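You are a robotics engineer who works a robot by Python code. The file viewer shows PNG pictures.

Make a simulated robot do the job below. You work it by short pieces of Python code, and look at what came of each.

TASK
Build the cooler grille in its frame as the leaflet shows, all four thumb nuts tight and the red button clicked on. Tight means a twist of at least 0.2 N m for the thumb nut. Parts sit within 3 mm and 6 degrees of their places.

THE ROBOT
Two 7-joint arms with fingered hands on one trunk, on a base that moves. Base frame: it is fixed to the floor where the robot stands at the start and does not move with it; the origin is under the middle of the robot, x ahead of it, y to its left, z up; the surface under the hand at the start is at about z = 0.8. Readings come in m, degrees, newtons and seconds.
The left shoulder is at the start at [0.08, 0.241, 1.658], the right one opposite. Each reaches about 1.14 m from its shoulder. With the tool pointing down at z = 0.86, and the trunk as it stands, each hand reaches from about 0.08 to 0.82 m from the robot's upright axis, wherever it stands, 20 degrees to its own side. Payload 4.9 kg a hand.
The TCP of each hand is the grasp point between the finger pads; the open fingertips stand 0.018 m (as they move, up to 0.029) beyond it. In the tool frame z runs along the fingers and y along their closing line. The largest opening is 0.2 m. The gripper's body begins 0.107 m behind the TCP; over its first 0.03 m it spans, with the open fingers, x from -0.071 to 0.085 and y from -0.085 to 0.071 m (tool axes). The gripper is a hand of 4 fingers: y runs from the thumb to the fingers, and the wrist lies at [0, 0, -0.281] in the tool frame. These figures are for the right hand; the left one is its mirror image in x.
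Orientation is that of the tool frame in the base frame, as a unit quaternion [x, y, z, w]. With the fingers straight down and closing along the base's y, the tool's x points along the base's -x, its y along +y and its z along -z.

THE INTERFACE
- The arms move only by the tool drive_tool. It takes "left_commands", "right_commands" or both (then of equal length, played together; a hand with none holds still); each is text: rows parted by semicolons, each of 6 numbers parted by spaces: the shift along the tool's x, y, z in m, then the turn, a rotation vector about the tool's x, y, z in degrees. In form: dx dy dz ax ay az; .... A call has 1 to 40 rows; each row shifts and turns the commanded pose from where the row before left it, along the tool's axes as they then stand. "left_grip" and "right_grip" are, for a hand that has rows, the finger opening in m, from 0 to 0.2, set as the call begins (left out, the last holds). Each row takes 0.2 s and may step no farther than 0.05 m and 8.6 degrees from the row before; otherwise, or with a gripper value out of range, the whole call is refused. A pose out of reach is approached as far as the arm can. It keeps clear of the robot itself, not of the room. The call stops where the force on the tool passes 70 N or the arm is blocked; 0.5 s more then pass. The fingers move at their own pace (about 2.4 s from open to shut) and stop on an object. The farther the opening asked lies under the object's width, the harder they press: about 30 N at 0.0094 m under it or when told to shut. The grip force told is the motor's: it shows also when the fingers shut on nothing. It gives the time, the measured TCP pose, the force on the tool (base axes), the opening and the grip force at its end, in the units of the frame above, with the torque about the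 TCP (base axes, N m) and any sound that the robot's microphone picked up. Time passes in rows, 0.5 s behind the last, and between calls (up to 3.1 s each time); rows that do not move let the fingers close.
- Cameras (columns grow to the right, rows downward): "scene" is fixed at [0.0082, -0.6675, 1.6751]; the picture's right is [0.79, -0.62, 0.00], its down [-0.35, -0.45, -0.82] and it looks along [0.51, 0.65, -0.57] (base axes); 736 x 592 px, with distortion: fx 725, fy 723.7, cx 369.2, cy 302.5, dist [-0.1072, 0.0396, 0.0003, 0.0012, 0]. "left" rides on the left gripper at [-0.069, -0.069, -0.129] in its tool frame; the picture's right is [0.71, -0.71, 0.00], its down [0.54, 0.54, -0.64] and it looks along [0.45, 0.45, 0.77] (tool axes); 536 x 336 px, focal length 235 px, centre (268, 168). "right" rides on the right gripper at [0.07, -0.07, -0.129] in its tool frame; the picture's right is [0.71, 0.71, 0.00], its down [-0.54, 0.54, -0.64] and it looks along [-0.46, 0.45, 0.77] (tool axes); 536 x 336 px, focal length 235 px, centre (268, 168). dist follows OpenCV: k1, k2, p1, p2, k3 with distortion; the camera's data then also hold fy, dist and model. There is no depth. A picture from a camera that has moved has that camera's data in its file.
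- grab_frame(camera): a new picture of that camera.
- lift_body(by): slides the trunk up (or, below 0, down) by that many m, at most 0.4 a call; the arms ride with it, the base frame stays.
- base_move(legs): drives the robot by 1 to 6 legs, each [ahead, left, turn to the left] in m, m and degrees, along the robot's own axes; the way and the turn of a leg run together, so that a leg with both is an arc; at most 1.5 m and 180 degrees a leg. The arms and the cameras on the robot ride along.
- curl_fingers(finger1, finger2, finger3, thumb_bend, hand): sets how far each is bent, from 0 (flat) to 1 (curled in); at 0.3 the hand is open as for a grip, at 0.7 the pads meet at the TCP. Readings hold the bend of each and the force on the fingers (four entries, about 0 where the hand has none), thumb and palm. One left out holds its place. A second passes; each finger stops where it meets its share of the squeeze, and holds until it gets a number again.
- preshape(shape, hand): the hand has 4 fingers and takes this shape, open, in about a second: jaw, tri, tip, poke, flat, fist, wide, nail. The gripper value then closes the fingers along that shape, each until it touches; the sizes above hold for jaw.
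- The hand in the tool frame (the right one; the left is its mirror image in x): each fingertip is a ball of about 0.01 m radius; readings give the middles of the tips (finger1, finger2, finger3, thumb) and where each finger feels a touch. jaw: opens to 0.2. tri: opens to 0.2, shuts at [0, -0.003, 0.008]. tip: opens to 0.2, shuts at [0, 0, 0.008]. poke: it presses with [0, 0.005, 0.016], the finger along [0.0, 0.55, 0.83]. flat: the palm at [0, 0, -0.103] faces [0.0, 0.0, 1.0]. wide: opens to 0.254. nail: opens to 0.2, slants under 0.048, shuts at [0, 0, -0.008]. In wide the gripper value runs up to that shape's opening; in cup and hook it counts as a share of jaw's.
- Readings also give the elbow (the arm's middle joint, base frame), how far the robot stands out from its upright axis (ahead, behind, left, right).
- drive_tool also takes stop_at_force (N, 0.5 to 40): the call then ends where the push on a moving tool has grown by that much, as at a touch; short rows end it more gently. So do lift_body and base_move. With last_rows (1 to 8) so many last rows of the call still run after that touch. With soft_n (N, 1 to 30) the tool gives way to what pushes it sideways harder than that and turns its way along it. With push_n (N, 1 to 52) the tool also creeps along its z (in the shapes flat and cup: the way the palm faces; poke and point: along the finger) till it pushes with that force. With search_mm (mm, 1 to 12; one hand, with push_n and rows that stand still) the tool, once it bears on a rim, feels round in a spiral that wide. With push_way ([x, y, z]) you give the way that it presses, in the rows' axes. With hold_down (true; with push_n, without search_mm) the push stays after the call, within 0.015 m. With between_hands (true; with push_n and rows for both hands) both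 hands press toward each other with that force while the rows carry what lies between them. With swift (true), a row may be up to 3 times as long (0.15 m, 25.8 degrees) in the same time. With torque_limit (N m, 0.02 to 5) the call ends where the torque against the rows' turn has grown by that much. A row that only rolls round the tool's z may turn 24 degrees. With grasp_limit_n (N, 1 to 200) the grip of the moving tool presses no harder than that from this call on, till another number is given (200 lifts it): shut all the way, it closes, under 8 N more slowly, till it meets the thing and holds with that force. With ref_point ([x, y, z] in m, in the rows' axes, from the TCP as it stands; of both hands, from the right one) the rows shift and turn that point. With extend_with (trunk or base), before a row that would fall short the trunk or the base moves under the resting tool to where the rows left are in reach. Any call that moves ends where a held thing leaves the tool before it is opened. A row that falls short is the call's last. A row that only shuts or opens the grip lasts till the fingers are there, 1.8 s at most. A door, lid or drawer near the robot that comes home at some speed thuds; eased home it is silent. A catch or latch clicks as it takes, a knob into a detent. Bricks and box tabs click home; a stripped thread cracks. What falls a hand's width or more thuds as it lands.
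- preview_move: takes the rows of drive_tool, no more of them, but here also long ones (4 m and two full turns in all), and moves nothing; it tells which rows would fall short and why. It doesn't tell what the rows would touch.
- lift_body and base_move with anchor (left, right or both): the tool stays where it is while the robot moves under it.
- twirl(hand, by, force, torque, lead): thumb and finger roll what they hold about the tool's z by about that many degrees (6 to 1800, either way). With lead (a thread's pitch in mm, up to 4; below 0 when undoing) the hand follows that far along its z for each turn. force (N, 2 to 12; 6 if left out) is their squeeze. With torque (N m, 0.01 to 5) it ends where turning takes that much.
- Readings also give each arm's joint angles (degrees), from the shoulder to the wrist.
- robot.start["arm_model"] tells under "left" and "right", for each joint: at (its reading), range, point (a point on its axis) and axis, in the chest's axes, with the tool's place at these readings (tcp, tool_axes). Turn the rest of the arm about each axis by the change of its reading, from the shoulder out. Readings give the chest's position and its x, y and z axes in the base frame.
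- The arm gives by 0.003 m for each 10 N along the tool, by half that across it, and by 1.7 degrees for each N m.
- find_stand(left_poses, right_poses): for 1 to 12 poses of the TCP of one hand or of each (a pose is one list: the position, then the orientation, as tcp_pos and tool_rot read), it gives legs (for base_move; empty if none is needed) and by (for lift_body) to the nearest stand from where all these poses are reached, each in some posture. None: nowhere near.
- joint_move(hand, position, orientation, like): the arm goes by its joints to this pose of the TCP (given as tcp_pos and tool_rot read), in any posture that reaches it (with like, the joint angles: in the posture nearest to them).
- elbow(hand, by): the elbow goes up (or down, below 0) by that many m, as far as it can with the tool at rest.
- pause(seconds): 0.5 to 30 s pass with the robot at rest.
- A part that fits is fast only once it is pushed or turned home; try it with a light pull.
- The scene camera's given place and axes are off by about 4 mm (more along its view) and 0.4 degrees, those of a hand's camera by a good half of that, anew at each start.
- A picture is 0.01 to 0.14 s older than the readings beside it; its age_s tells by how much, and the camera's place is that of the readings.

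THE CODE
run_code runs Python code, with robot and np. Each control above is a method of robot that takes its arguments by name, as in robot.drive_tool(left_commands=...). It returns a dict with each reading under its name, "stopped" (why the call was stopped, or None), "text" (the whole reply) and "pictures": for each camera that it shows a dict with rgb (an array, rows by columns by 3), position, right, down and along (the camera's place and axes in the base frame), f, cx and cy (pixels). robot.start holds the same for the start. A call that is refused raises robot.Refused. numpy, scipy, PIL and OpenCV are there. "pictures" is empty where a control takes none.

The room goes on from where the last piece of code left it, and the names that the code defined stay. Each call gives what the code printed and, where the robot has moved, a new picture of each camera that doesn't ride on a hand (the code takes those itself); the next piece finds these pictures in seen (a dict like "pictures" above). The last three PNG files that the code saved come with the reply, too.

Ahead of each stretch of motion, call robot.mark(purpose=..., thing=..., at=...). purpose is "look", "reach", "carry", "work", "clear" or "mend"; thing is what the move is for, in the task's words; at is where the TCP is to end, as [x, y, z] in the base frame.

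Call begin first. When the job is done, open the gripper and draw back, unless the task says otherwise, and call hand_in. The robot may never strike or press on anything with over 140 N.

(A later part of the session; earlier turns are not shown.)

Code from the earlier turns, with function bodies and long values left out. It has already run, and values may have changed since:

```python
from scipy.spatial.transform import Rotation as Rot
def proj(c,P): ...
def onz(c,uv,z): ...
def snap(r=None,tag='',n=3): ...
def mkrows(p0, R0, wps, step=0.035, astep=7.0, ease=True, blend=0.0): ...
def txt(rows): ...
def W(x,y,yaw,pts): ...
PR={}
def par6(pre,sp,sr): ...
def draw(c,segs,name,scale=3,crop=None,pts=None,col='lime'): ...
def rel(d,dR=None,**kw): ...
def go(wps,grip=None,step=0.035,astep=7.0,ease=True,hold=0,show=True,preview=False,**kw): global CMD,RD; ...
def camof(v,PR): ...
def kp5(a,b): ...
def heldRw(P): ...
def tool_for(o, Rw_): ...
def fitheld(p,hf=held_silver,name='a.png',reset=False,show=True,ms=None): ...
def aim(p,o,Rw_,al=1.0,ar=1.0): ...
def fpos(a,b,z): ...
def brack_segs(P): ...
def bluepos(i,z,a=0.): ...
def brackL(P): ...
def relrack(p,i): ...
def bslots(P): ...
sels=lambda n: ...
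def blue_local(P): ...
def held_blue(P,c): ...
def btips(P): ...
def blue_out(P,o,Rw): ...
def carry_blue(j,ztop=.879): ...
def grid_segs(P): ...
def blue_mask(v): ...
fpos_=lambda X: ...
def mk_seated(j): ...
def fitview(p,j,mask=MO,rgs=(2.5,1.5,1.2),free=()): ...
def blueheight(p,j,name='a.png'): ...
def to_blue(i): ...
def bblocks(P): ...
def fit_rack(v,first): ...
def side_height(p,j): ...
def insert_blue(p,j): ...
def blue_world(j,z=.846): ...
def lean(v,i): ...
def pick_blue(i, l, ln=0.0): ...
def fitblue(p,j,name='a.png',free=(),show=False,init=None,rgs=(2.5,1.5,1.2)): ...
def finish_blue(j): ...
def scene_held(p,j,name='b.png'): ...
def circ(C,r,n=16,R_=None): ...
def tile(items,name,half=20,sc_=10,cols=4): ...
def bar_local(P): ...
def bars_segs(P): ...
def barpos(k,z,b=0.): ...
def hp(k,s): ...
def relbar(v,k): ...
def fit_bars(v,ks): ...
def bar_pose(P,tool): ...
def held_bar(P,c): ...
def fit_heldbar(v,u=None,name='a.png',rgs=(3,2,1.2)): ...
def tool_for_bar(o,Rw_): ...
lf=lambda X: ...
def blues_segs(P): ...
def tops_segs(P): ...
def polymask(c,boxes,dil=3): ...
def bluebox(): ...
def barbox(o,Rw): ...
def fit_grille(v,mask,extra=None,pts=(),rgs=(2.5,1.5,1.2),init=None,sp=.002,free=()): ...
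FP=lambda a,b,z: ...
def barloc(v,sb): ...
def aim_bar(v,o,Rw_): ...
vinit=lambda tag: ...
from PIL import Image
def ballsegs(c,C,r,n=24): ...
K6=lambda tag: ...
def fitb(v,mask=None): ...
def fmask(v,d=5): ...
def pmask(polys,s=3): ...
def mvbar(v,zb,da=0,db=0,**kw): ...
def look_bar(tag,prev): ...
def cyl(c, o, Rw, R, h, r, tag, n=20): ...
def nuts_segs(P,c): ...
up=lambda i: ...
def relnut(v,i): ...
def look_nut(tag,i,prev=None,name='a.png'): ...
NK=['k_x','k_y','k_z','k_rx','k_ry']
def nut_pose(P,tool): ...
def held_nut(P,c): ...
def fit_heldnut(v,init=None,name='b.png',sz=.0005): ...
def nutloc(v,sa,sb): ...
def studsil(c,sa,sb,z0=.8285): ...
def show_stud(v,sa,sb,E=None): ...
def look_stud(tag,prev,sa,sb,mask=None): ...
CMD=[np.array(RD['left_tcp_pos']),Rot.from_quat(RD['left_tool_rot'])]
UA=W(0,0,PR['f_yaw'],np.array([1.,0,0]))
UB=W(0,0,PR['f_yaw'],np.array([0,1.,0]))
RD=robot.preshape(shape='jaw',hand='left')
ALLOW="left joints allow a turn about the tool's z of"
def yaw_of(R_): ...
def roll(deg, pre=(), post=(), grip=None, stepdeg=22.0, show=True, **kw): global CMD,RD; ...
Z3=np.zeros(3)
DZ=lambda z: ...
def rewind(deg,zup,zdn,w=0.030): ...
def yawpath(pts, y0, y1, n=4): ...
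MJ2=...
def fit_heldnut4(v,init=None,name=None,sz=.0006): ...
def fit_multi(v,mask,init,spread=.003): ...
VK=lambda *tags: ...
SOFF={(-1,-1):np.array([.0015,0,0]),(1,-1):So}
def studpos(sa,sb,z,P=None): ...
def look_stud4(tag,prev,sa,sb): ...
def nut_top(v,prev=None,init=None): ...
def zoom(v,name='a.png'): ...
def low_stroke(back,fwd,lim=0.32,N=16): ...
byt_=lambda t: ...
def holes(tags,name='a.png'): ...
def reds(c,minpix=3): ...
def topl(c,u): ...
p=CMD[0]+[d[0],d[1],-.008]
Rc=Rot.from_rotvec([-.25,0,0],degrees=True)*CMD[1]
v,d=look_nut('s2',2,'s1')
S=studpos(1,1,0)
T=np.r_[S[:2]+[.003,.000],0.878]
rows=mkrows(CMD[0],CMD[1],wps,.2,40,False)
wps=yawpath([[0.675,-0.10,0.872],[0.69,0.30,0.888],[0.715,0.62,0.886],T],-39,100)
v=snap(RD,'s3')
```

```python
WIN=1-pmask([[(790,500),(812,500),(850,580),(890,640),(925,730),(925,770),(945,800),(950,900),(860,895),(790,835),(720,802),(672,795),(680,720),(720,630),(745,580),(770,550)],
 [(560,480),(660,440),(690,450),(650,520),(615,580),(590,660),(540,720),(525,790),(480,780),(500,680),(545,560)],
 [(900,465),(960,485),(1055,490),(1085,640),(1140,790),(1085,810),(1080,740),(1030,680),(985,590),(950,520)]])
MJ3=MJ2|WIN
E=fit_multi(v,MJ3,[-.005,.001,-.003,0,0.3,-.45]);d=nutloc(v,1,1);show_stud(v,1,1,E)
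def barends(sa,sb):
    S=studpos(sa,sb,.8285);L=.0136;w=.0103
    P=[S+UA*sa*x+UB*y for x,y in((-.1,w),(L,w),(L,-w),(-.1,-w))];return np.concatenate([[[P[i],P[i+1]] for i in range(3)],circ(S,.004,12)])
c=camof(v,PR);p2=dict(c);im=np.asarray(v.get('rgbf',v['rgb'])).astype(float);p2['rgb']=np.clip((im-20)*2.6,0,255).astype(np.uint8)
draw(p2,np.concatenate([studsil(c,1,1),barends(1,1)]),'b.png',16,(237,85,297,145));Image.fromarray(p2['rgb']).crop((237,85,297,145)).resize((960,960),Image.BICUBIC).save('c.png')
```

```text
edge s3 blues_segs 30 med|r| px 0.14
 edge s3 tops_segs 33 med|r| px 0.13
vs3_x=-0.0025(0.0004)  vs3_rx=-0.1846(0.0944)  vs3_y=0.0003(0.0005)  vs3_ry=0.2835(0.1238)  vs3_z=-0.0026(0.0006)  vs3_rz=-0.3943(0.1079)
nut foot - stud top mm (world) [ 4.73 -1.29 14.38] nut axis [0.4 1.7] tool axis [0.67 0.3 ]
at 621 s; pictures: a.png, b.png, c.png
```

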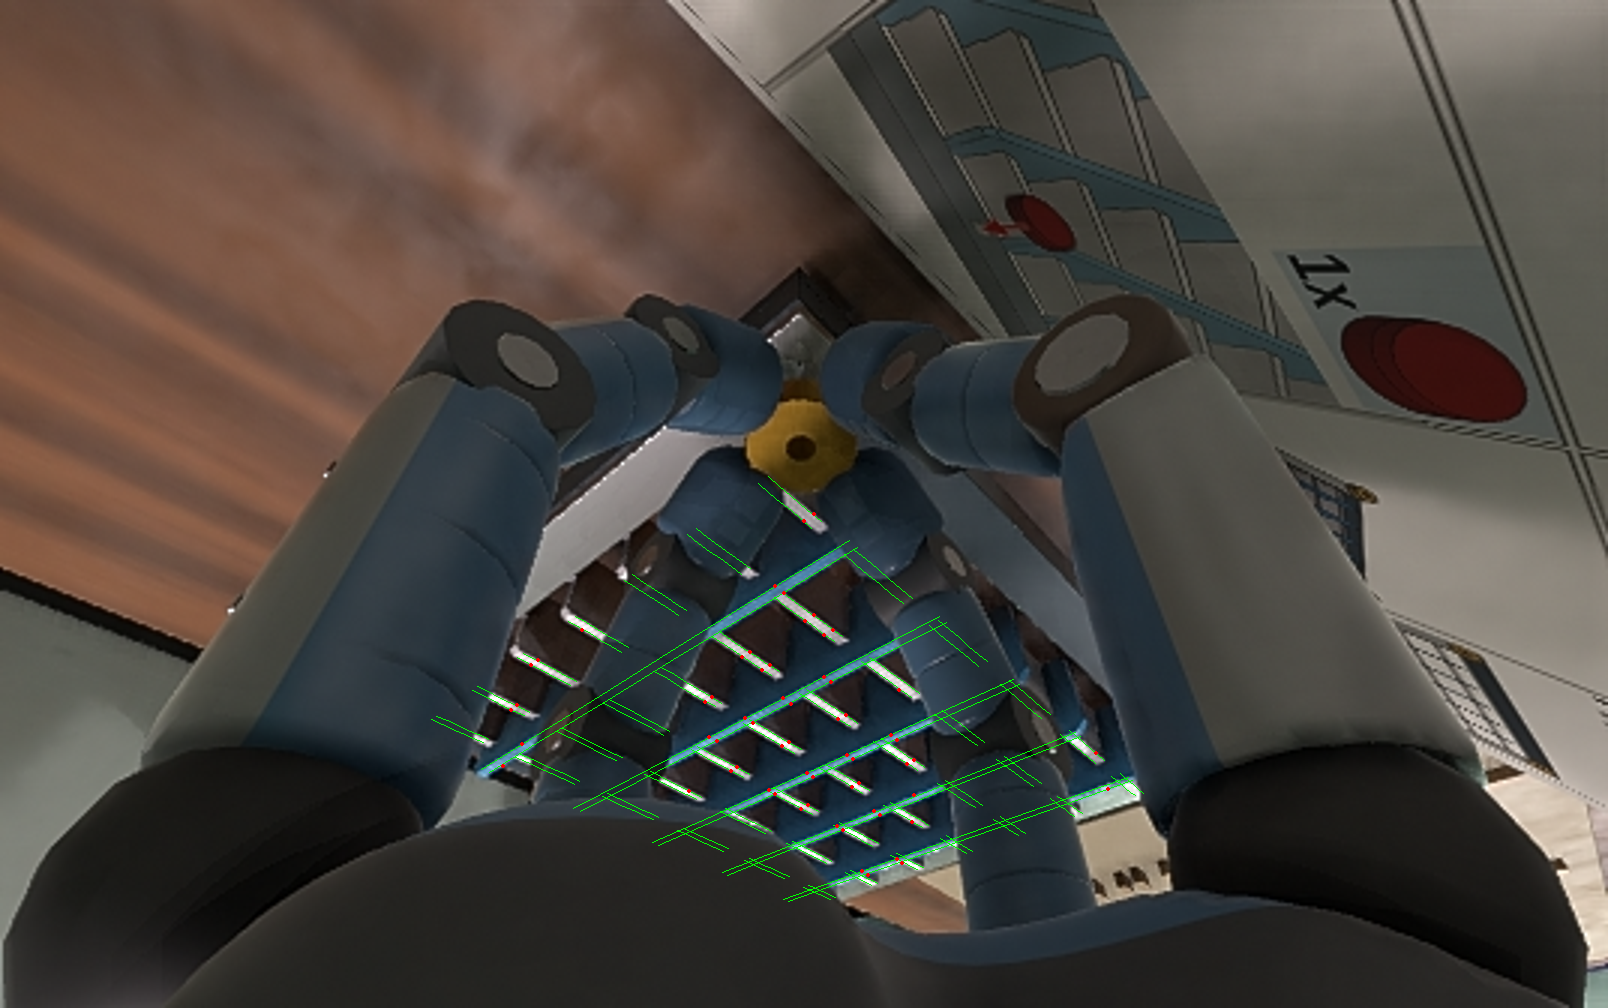

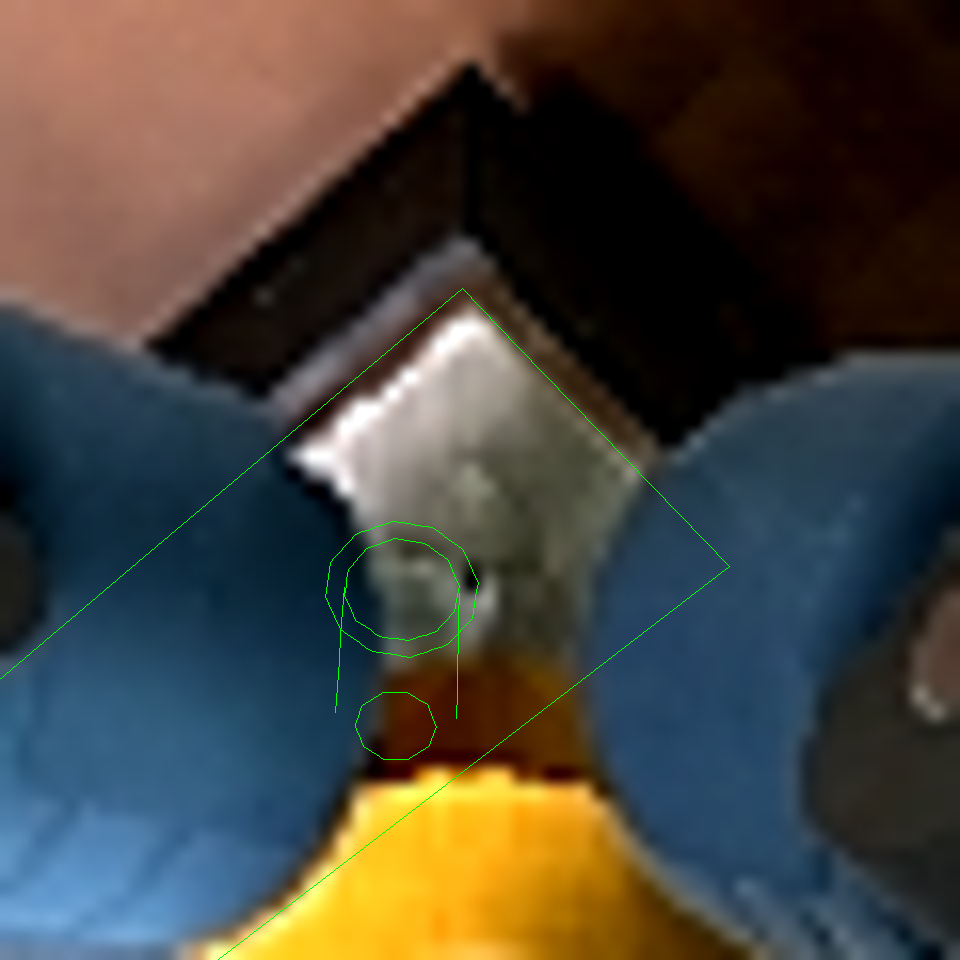

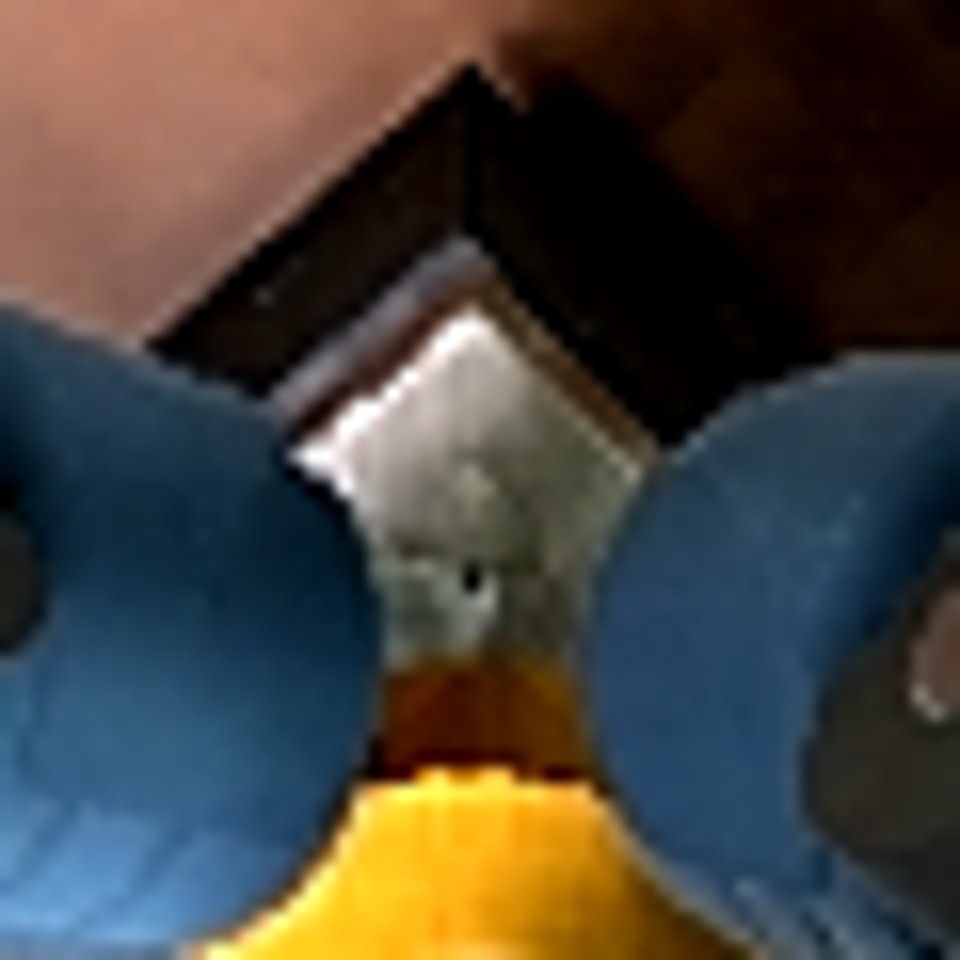

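```python
ta=camof(v,PR)['tool'][1].apply([0,0,-1]);dR=np.degrees(np.cross(ta,[0,0,1]))*.7
rel([-d[0]-.0003,-d[1]-.0007,-.005],dR=dR,step=.005,ease=False)
def look_stud5(tag,prev,sa,sb,mask):
    v=snap(RD,tag,n=6);par6('v'+tag+'_',.002,.25)
    fit_heldnut4(v,[PR[k] for k in NK])
    E=fit_multi(v,mask,vinit(prev),.002);d=nutloc(v,sa,sb)
    c=camof(v,PR);p2=dict(c);im=np.asarray(v.get('rgbf',v['rgb'])).astype(float);lo,hi=np.percentile(im[95:128,258:278],[2,98]);p2['rgb']=np.clip((im-lo*.7)/(hi-lo*.7)*240,0,255).astype(np.uint8)
    draw(p2,np.concatenate([studsil(c,sa,sb),barends(sa,sb)]),'b.png',16,(237,95,297,155));Image.fromarray(p2['rgb']).crop((237,95,297,155)).resize((960,960),Image.BICUBIC).save('c.png')
    return v,d
v,d=look_stud5('s4','s3',1,1,MJ3)
```

```text
t 622.9  pos [0.7372, 0.6573, 0.8732] F [-0.5, 0.6, 0.1] T [0.05, -0.01, -0.03] w 0.0251 gf 7.0 ff [4.5, 5.0, 5.0, 4.7, 0.0]
   q [27.9, 40.3, 51.1, 65.9, -29.8, -93.0, 129.1] tips [[-19.9, 0.0, 6.8], [-0.9, 19.8, 6.5], [20.0, 0.5, 6.6], [-0.2, -20.3, 6.9]]
   >> left_touch: [[-0.0131, 0.0012, 0.0054], [0.001, 0.012, 0.0078], [0.0115, -0.0021, 0.007], [-0.0027, -0.0133, 0.0074]]
   err mm [ 4.2 -2.9  0.2] deg [-0.01 -0.   -0.59]
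 edge s4 held_nut 20 med|r| px 0.19
held [np.float64(-0.19), np.float64(0.05), np.float64(5.19), np.float64(-0.73), np.float64(2.53)]
 edge s4 blues_segs 25 med|r| px 0.12
 edge s4 tops_segs 30 med|r| px 0.13
vs4_x=-0.0037(0.0005)  vs4_rx=0.0214(0.0985)  vs4_y=0.0006(0.0005)  vs4_ry=0.3307(0.1521)  vs4_z=-0.0026(0.0007)  vs4_rz=-0.4269(0.1092)
nut foot - stud top mm (world) [-0.31 -2.55  9.3 ] nut axis [0.2 2.4] tool axis [-0.12 -0.17]
at 623 s; pictures: scene, b.png, c.png
```

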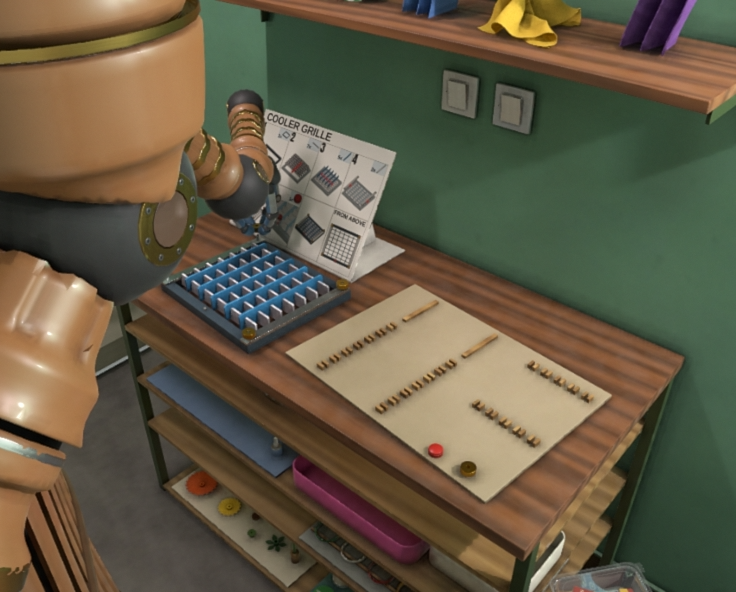

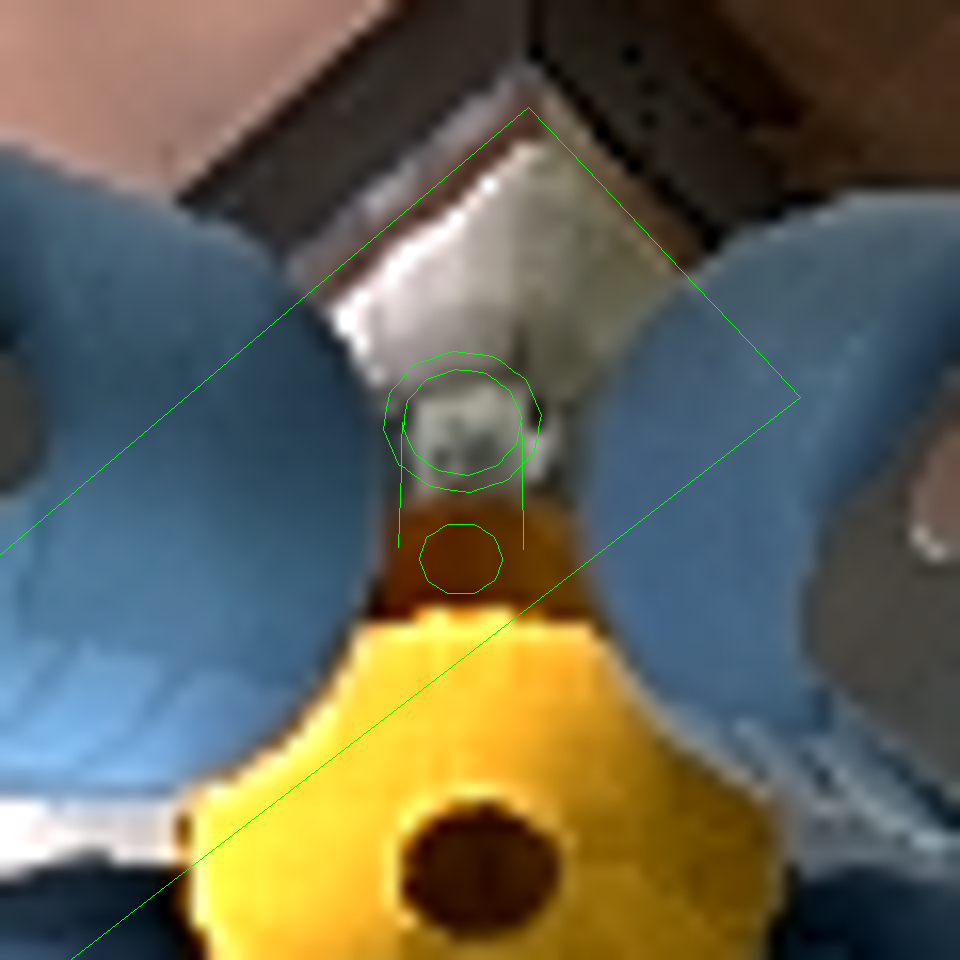

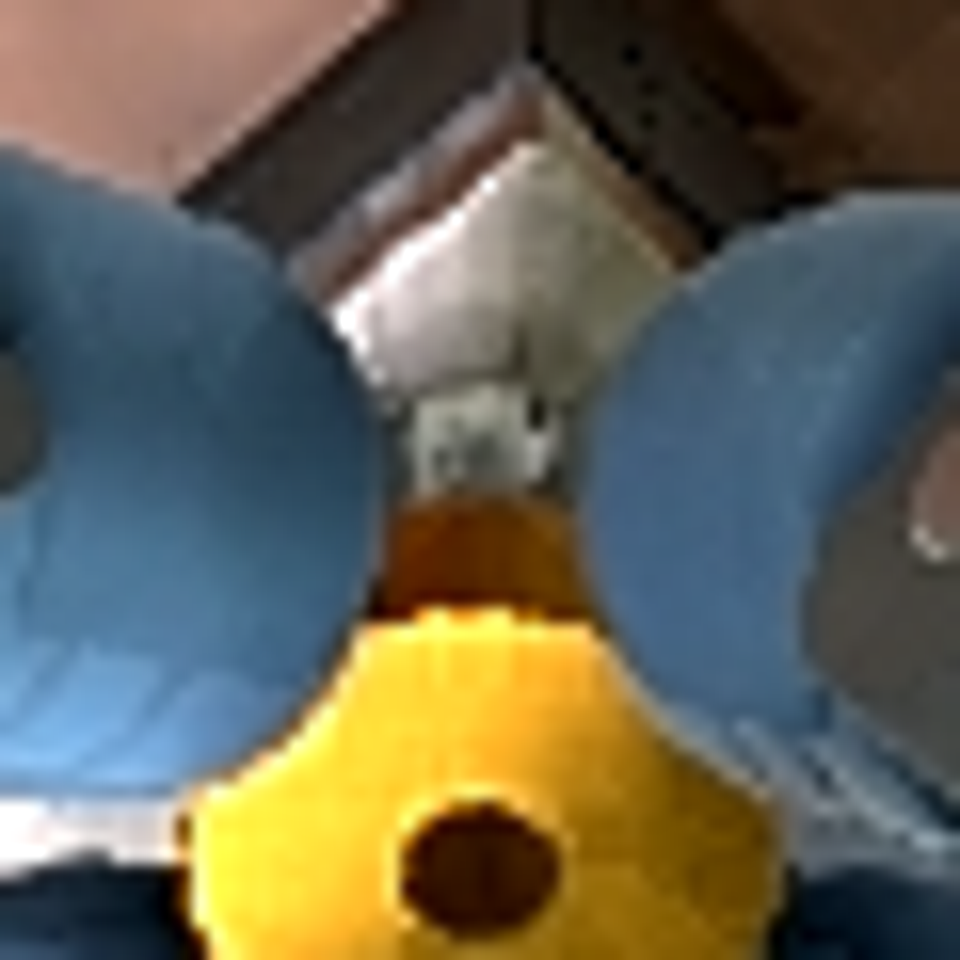

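```python
c=camof(v,PR);S0=studpos(1,1,.8285);u=proj(c,S0)+np.array([10,15])/16;So=onz(c,u,.8285)-S0;print(W(0,0,-PR['f_yaw'],So)*1e3);SOFF[(1,1)]=SOFF[(1,1)]+So
fit_heldnut4(v,[0,0,.0056,0,0]);d=nutloc(v,1,1)
rel([-d[0],-d[1],-d[2]+.002],step=.004,ease=False)
PR['k_rx']=PR['k_ry']=0;PR['k_z']=.0056
v,d=look_stud5('s5','s4',1,1,MJ3)
```

```text
[-0.19299396 -0.96543412  0.        ]
 edge s4 held_nut 23 med|r| px 0.23
held [np.float64(-0.07), np.float64(0.13), np.float64(5.37), np.float64(-0.13), np.float64(1.64)]
nut foot - stud top mm (world) [-0.17 -1.47  9.12] nut axis [-0.2  1.5] tool axis [-0.12 -0.17]
t 623.8  pos [0.738, 0.6586, 0.867] F [-0.1, -0.7, -0.5] T [0.01, 0.0, 0.01] w 0.0247 gf 7.3 ff [5.0, 4.2, 5.7, 4.6, 0.1]
   q [28.3, 40.3, 51.1, 64.7, -29.8, -92.0, 129.3] tips [[-19.9, 0.0, 6.8], [0.3, 20.0, 7.2], [20.6, -1.2, 6.5], [-0.2, -20.3, 6.9]]
   >> left_touch: [[-0.0133, 0.0008, 0.0058], [0.0008, 0.0115, 0.0062], [0.012, -0.0024, 0.0067], [-0.0018, -0.0122, 0.0064]]
   err mm [ 4.8 -3.1  1.1] deg [-0.09  0.07 -0.59]
 edge s5 held_nut 22 med|r| px 0.12
held [np.float64(0.17), np.float64(0.32), np.float64(5.63), np.float64(-0.3), np.float64(0.56)]
 edge s5 blues_segs 24 med|r| px 0.13
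 edge s5 tops_segs 34 med|r| px 0.12
vs5_x=-0.0037(0.0004)  vs5_rx=0.0285(0.0961)  vs5_y=0.0009(0.0006)  vs5_ry=0.3644(0.1459)  vs5_z=-0.0029(0.0007)  vs5_rz=-0.3495(0.1002)
nut foot - stud top mm (world) [-0.51 -0.65  2.18] nut axis [0.1 0.5] tool axis [-0.08 -0.1 ]
at 624 s; pictures: scene, b.png, c.png
```

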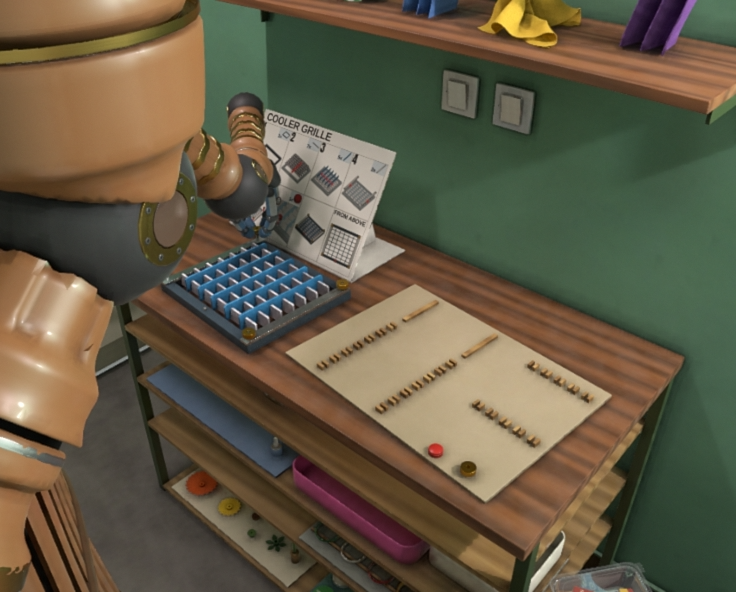

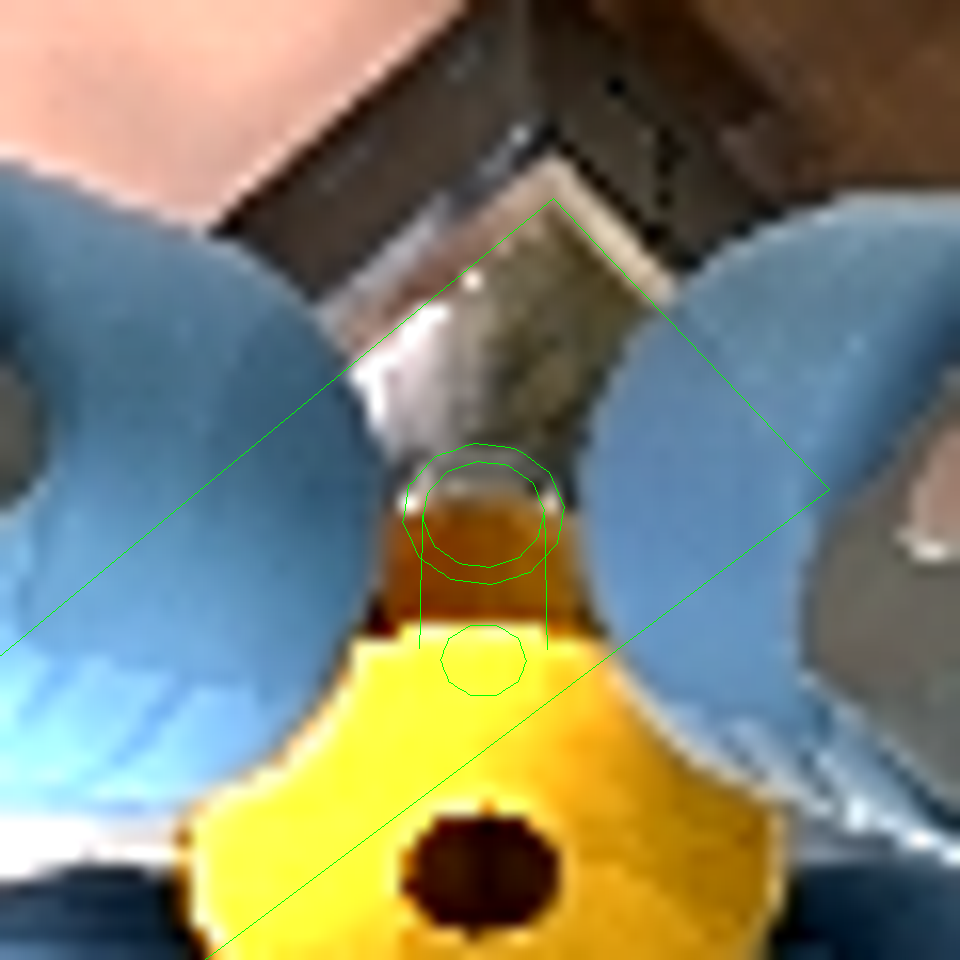

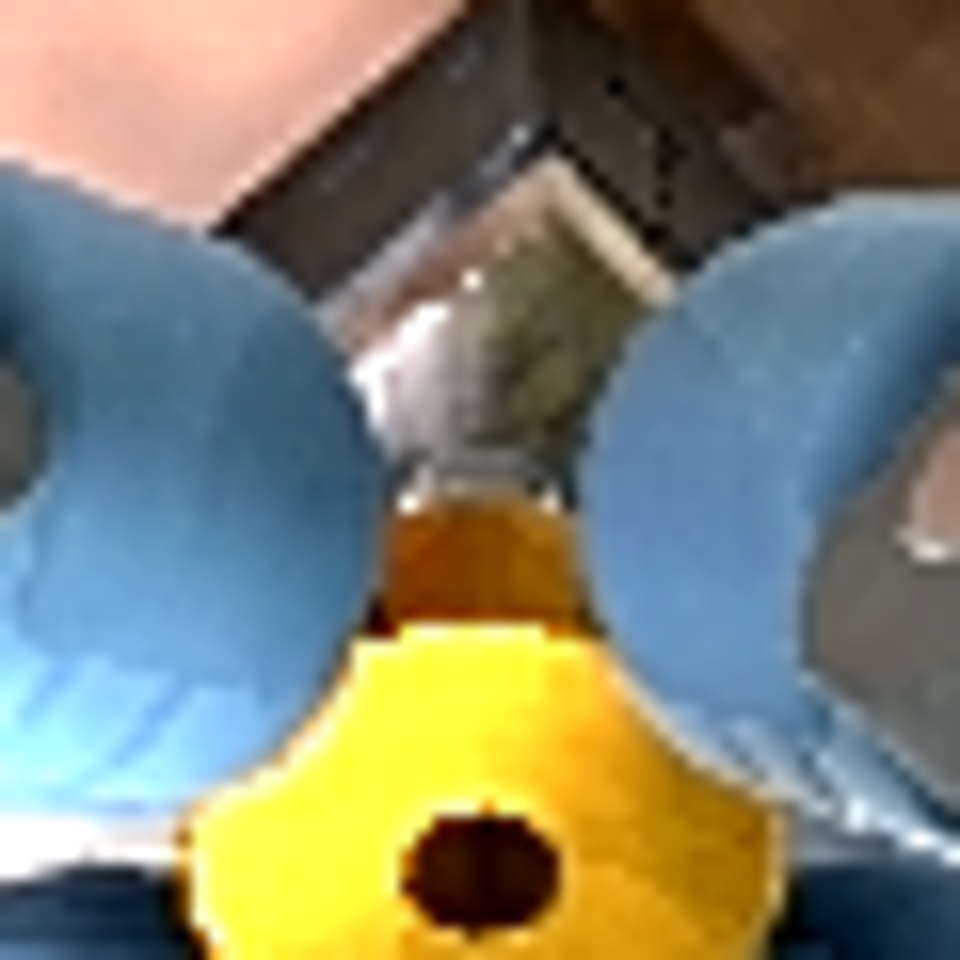

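```python
p=CMD[0]+[.0003,.0005,-.001]
go([(p,CMD[1]),(p+[0,0,-.0115],CMD[1])],step=.0018,ease=False,stop_at_force=2.5)
v,d=look_stud5('s6','s5',1,1,MJ3);print(camof(v,PR)['tool'][0],CMD[0])
```

```text
t 625.7  pos [0.7377, 0.6597, 0.8531] F [-1.7, 0.1, -0.7] T [0.06, -0.01, 0.02] w 0.025 gf 7.2 ff [5.1, 5.2, 4.5, 4.6, 0.0]
   q [28.9, 40.2, 51.1, 62.7, -29.8, -90.2, 129.7] tips [[-19.9, 0.0, 6.8], [0.3, 20.0, 7.2], [20.1, 0.1, 6.9], [-0.2, -20.3, 6.9]]
   >> left_touch: [[-0.0132, 0.0005, 0.0069], [0.0015, 0.0117, 0.0067], [0.0114, -0.0017, 0.0071], [-0.0011, -0.013, 0.0068]]
   err mm [ 4.2 -2.5 -0.3] deg [ 0.07  0.09 -0.51]
 edge s6 held_nut 23 med|r| px 0.09
held [np.float64(0.04), np.float64(0.42), np.float64(5.4), np.float64(-1.64), np.float64(0.82)]
 edge s6 blues_segs 21 med|r| px 0.16
 edge s6 tops_segs 31 med|r| px 0.12
vs6_x=-0.0034(0.0004)  vs6_rx=-0.0264(0.1053)  vs6_y=-0.0003(0.0006)  vs6_ry=0.3900(0.1686)  vs6_z=-0.0029(0.0008)  vs6_rz=-0.3174(0.1134)
nut foot - stud top mm (world) [ -0.69  -0.39 -11.19] nut axis [1.5 0.9] tool axis [ 0.01 -0.14]
[0.73505485 0.65859299 0.85001135] [0.73349122 0.66219136 0.85338031]
at 626 s; pictures: scene, b.png, c.png
```

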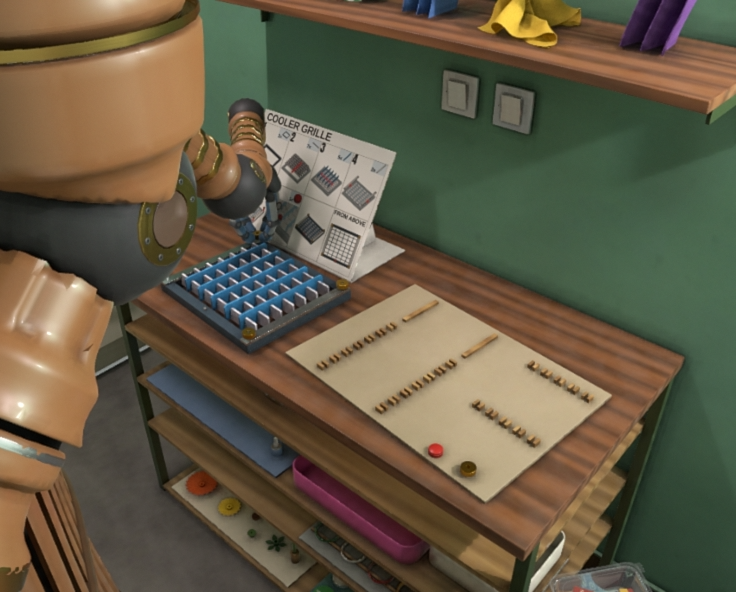

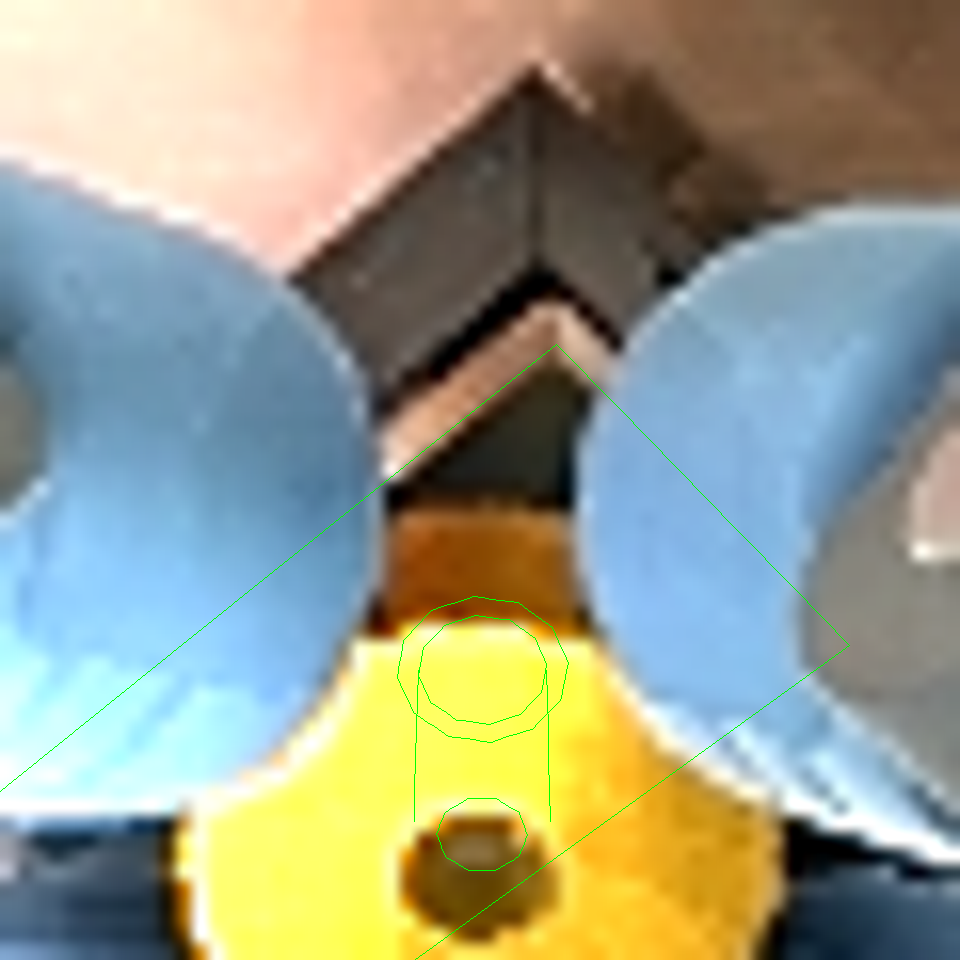

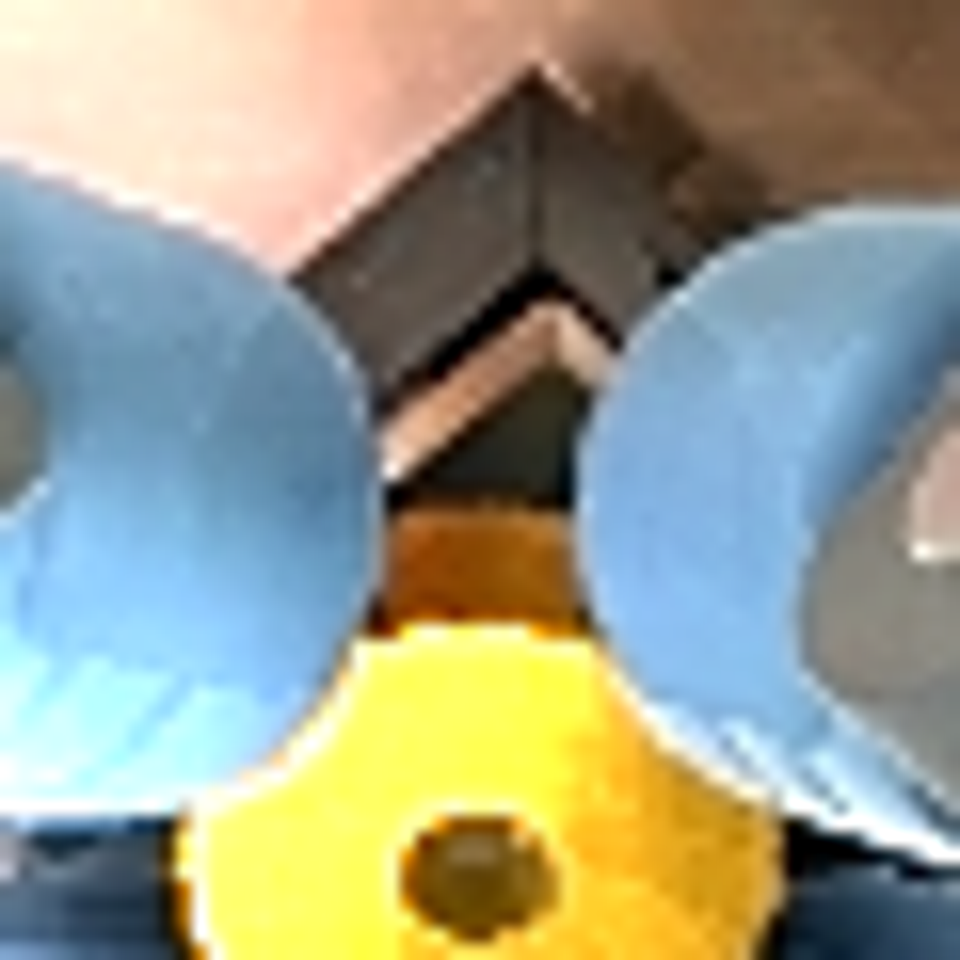

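```python
robot.mark(purpose='work',thing='third thumb nut',at=[0.737,0.660,0.857])
roll(0,pre=[Z3,Z3,DZ(.0035),Z3],grip=0.032,grasp_limit_n=200)
rel([0,0,0],grip=0.014,hold=3,grasp_limit_n=4)
roll(325,pre=[DZ(.0012)],torque_limit=0.10,stepdeg=23)
v=snap(RD,'s7');holes(['r6','s6','s7'])
```

```text
t 627.6  pos [0.738, 0.6595, 0.8566] F [0.7, 0.0, 0.6] T [-0.01, 0.0, 0.05] w 0.031 gf 0.1 ff [0.1, 0.0, 0.0, 0.0, 0.0]
   q [28.8, 40.2, 51.2, 63.3, -29.8, -90.7, 129.5] tips [[-24.4, -0.9, 7.4], [0.2, 24.6, 7.5], [25.7, 0.1, 8.4], [0.0, -24.8, 8.1]]
   yaw 99.4 allow [330.0, -50.0]
t 629.2  pos [0.7382, 0.6597, 0.8562] F [0.8, 1.0, 0.2] T [-0.02, 0.0, -0.05] w 0.0214 gf 4.1 ff [3.8, 3.3, 2.8, 4.6, 0.0]
   q [28.8, 40.2, 51.2, 63.3, -29.8, -90.6, 129.5] tips [[-19.8, 0.0, 8.1], [-0.5, 20.9, 7.9], [20.9, -0.5, 8.3], [-0.9, -20.1, 8.0]]
   >> left_touch: [[-0.0115, 0.0019, 0.0082], [0.0011, 0.0139, 0.0078], [0.0128, -0.0019, 0.0079], [-0.0022, -0.0121, 0.0077]]
   err mm [ 4.7 -2.5 -0.7] deg [-0.01 -0.   -0.59]
t 633.0  pos [0.7376, 0.6595, 0.8576] F [-1.9, 0.6, 1.0] T [0.02, 0.0, 0.03] w 0.021 gf 4.1 ff [3.6, 2.9, 2.3, 3.1, 0.0]
   q [62.4, 33.4, -13.4, 63.1, 7.6, -95.4, -173.2] tips [[-19.8, 0.0, 8.1], [-2.0, 18.9, 8.8], [18.6, 0.6, 7.1], [-0.9, -20.1, 8.0]]
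   >> left_touch: [[-0.0111, 0.0, 0.0094], [-0.0001, 0.0118, 0.0102], [0.0114, 0.0, 0.0097], [-0.0002, -0.0123, 0.01]]
   yaw 134.2 allow [0.0, -360.0]
at 633 s; pictures: scene, a.png
```

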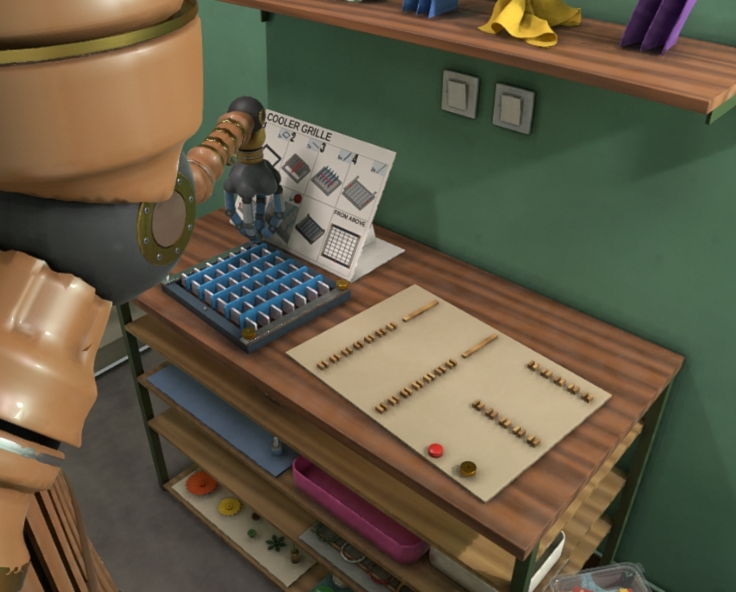

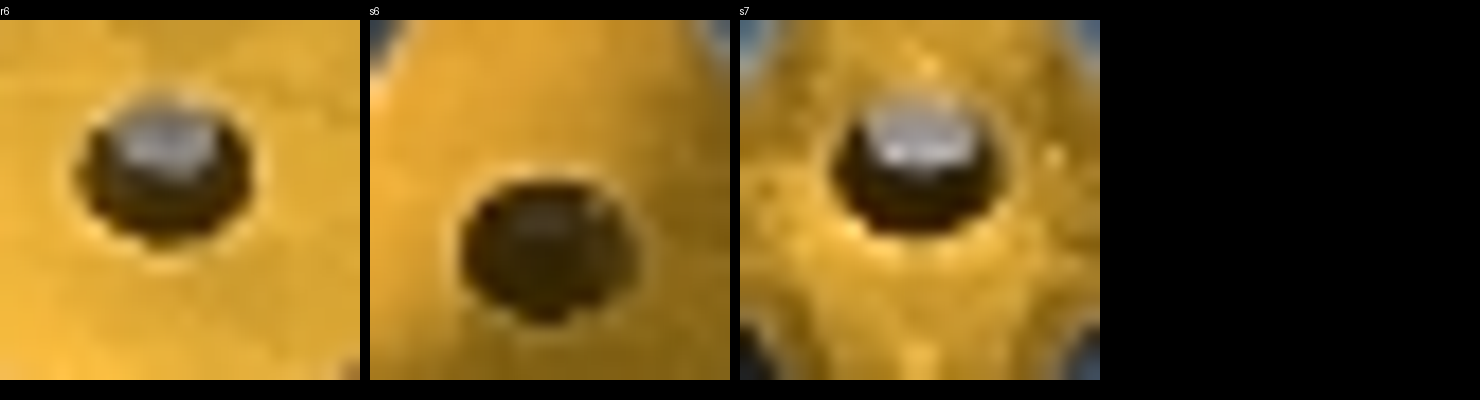

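```python
def run_turn(deg,zg,zup=0.8645,lim=0.09,back=None):
    rewind(back or deg,zup,zg,w=0.031)
    rel([0,0,0],grip=0.014,hold=3,grasp_limit_n=4)
    roll(deg,pre=[DZ(.001)],torque_limit=lim,stepdeg=23)
run_turn(328,0.8567,back=329)
v=snap(RD,'s8')
if not RD['stopped']:
    run_turn(328,0.8562)
v=snap(RD,'s9');holes(['s7','s8','s9','r11'])
```

```text
t 637.2  pos [0.7376, 0.6594, 0.8576] F [-0.4, -0.1, -0.7] T [-0.01, 0.01, 0.01] w 0.0312 gf 0.0 ff [0.0, 0.1, 0.0, 0.1, 0.0]
   q [28.8, 40.2, 51.0, 63.3, -29.6, -90.9, 133.3] tips [[-24.7, 0.1, 7.8], [-0.2, 26.5, 7.5], [25.3, 0.0, 7.5], [-0.8, -25.0, 7.8]]
   yaw 103.2 allow [330.0, -50.0]
t 638.6  pos [0.7374, 0.6595, 0.8577] F [0.6, 0.2, 0.6] T [0.01, 0.01, -0.03] w 0.0239 gf 3.3 ff [2.3, 2.6, 1.4, 2.8, 0.0]
   q [28.8, 40.2, 51.0, 63.3, -29.7, -90.9, 133.6] tips [[-22.1, -0.4, 7.4], [0.1, 19.9, 8.6], [20.0, 0.2, 7.2], [-0.6, -20.6, 7.9]]
   >> left_touch: [[-0.0147, 0.0011, 0.0095], [0.0018, 0.0114, 0.0095], [0.0122, -0.0027, 0.0092], [-0.0026, -0.0127, 0.0094]]
   err mm [ 3.9 -2.7  1. ] deg [-0.33  0.13 -0.52]
t 642.5  pos [0.7374, 0.6599, 0.8579] F [-0.8, -1.2, 1.4] T [-0.02, 0.01, 0.01] w 0.0247 gf 3.4 ff [1.2, 2.0, 1.6, 1.0, 0.0]
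   q [62.7, 33.4, -13.8, 63.2, 7.9, -95.4, -172.1] tips [[-19.0, -0.1, 6.5], [0.1, 18.1, 7.5], [18.2, 0.2, 6.6], [0.5, -19.1, 7.1]]
   >> left_touch: [[-0.0127, -0.0007, 0.0118], [0.0001, 0.0118, 0.0119], [0.012, 0.0011, 0.0129], [0.0009, -0.0122, 0.0122]]
   yaw 135.2 allow [0.0, -360.0]
t 647.0  pos [0.7388, 0.6601, 0.8564] F [-0.9, 0.4, -0.5] T [-0.05, 0.0, 0.01] w 0.0308 gf 0.1 ff [0.0, 0.1, 0.1, 0.1, 0.0]
   q [29.3, 40.3, 50.4, 62.8, -29.4, -90.8, 133.6] tips [[-25.2, 0.3, 8.0], [0.0, 25.3, 8.0], [24.5, -0.6, 7.9], [0.7, -24.8, 8.4]]
   yaw 103.2 allow [330.0, -50.0]
t 648.5  pos [0.7392, 0.6598, 0.856] F [1.1, -0.8, 0.8] T [-0.01, 0.0, -0.02] w 0.0196 gf 2.4 ff [1.7, 3.4, 2.4, 3.6, 0.0]
   q [29.3, 40.3, 50.3, 62.7, -29.4, -90.8, 133.5] tips [[-19.8, -0.1, 7.8], [0.5, 21.1, 8.2], [20.0, 0.3, 7.6], [-0.1, -19.8, 7.5]]
   >> left_touch: [[-0.0124, 0.0006, 0.0094], [0.0012, 0.0129, 0.0091], [0.0119, -0.0011, 0.0093], [-0.0013, -0.0107, 0.0097]]
   err mm [ 5.7 -2.4 -0.2] deg [-0.24  0.06 -0.93]
t 652.3  pos [0.738, 0.6594, 0.8574] F [-0.7, 0.6, 4.1] T [0.02, 0.0, 0.03] w 0.0192 gf 4.2 ff [1.8, 2.2, 1.3, 2.9, 0.0]
   q [63.0, 33.5, -14.4, 63.1, 8.3, -95.3, -172.2] tips [[-17.8, 0.0, 6.9], [-0.1, 17.7, 7.3], [16.8, 0.9, 7.0], [-0.1, -17.4, 7.0]]
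   >> left_touch: [[-0.0125, 0.0003, 0.0129], [-0.0004, 0.0123, 0.0131], [0.0117, 0.0011, 0.0133], [-0.0004, -0.0118, 0.0133]]
   yaw 134.9 allow [0.0, -360.0]
at 652 s; pictures: scene, a.png
```

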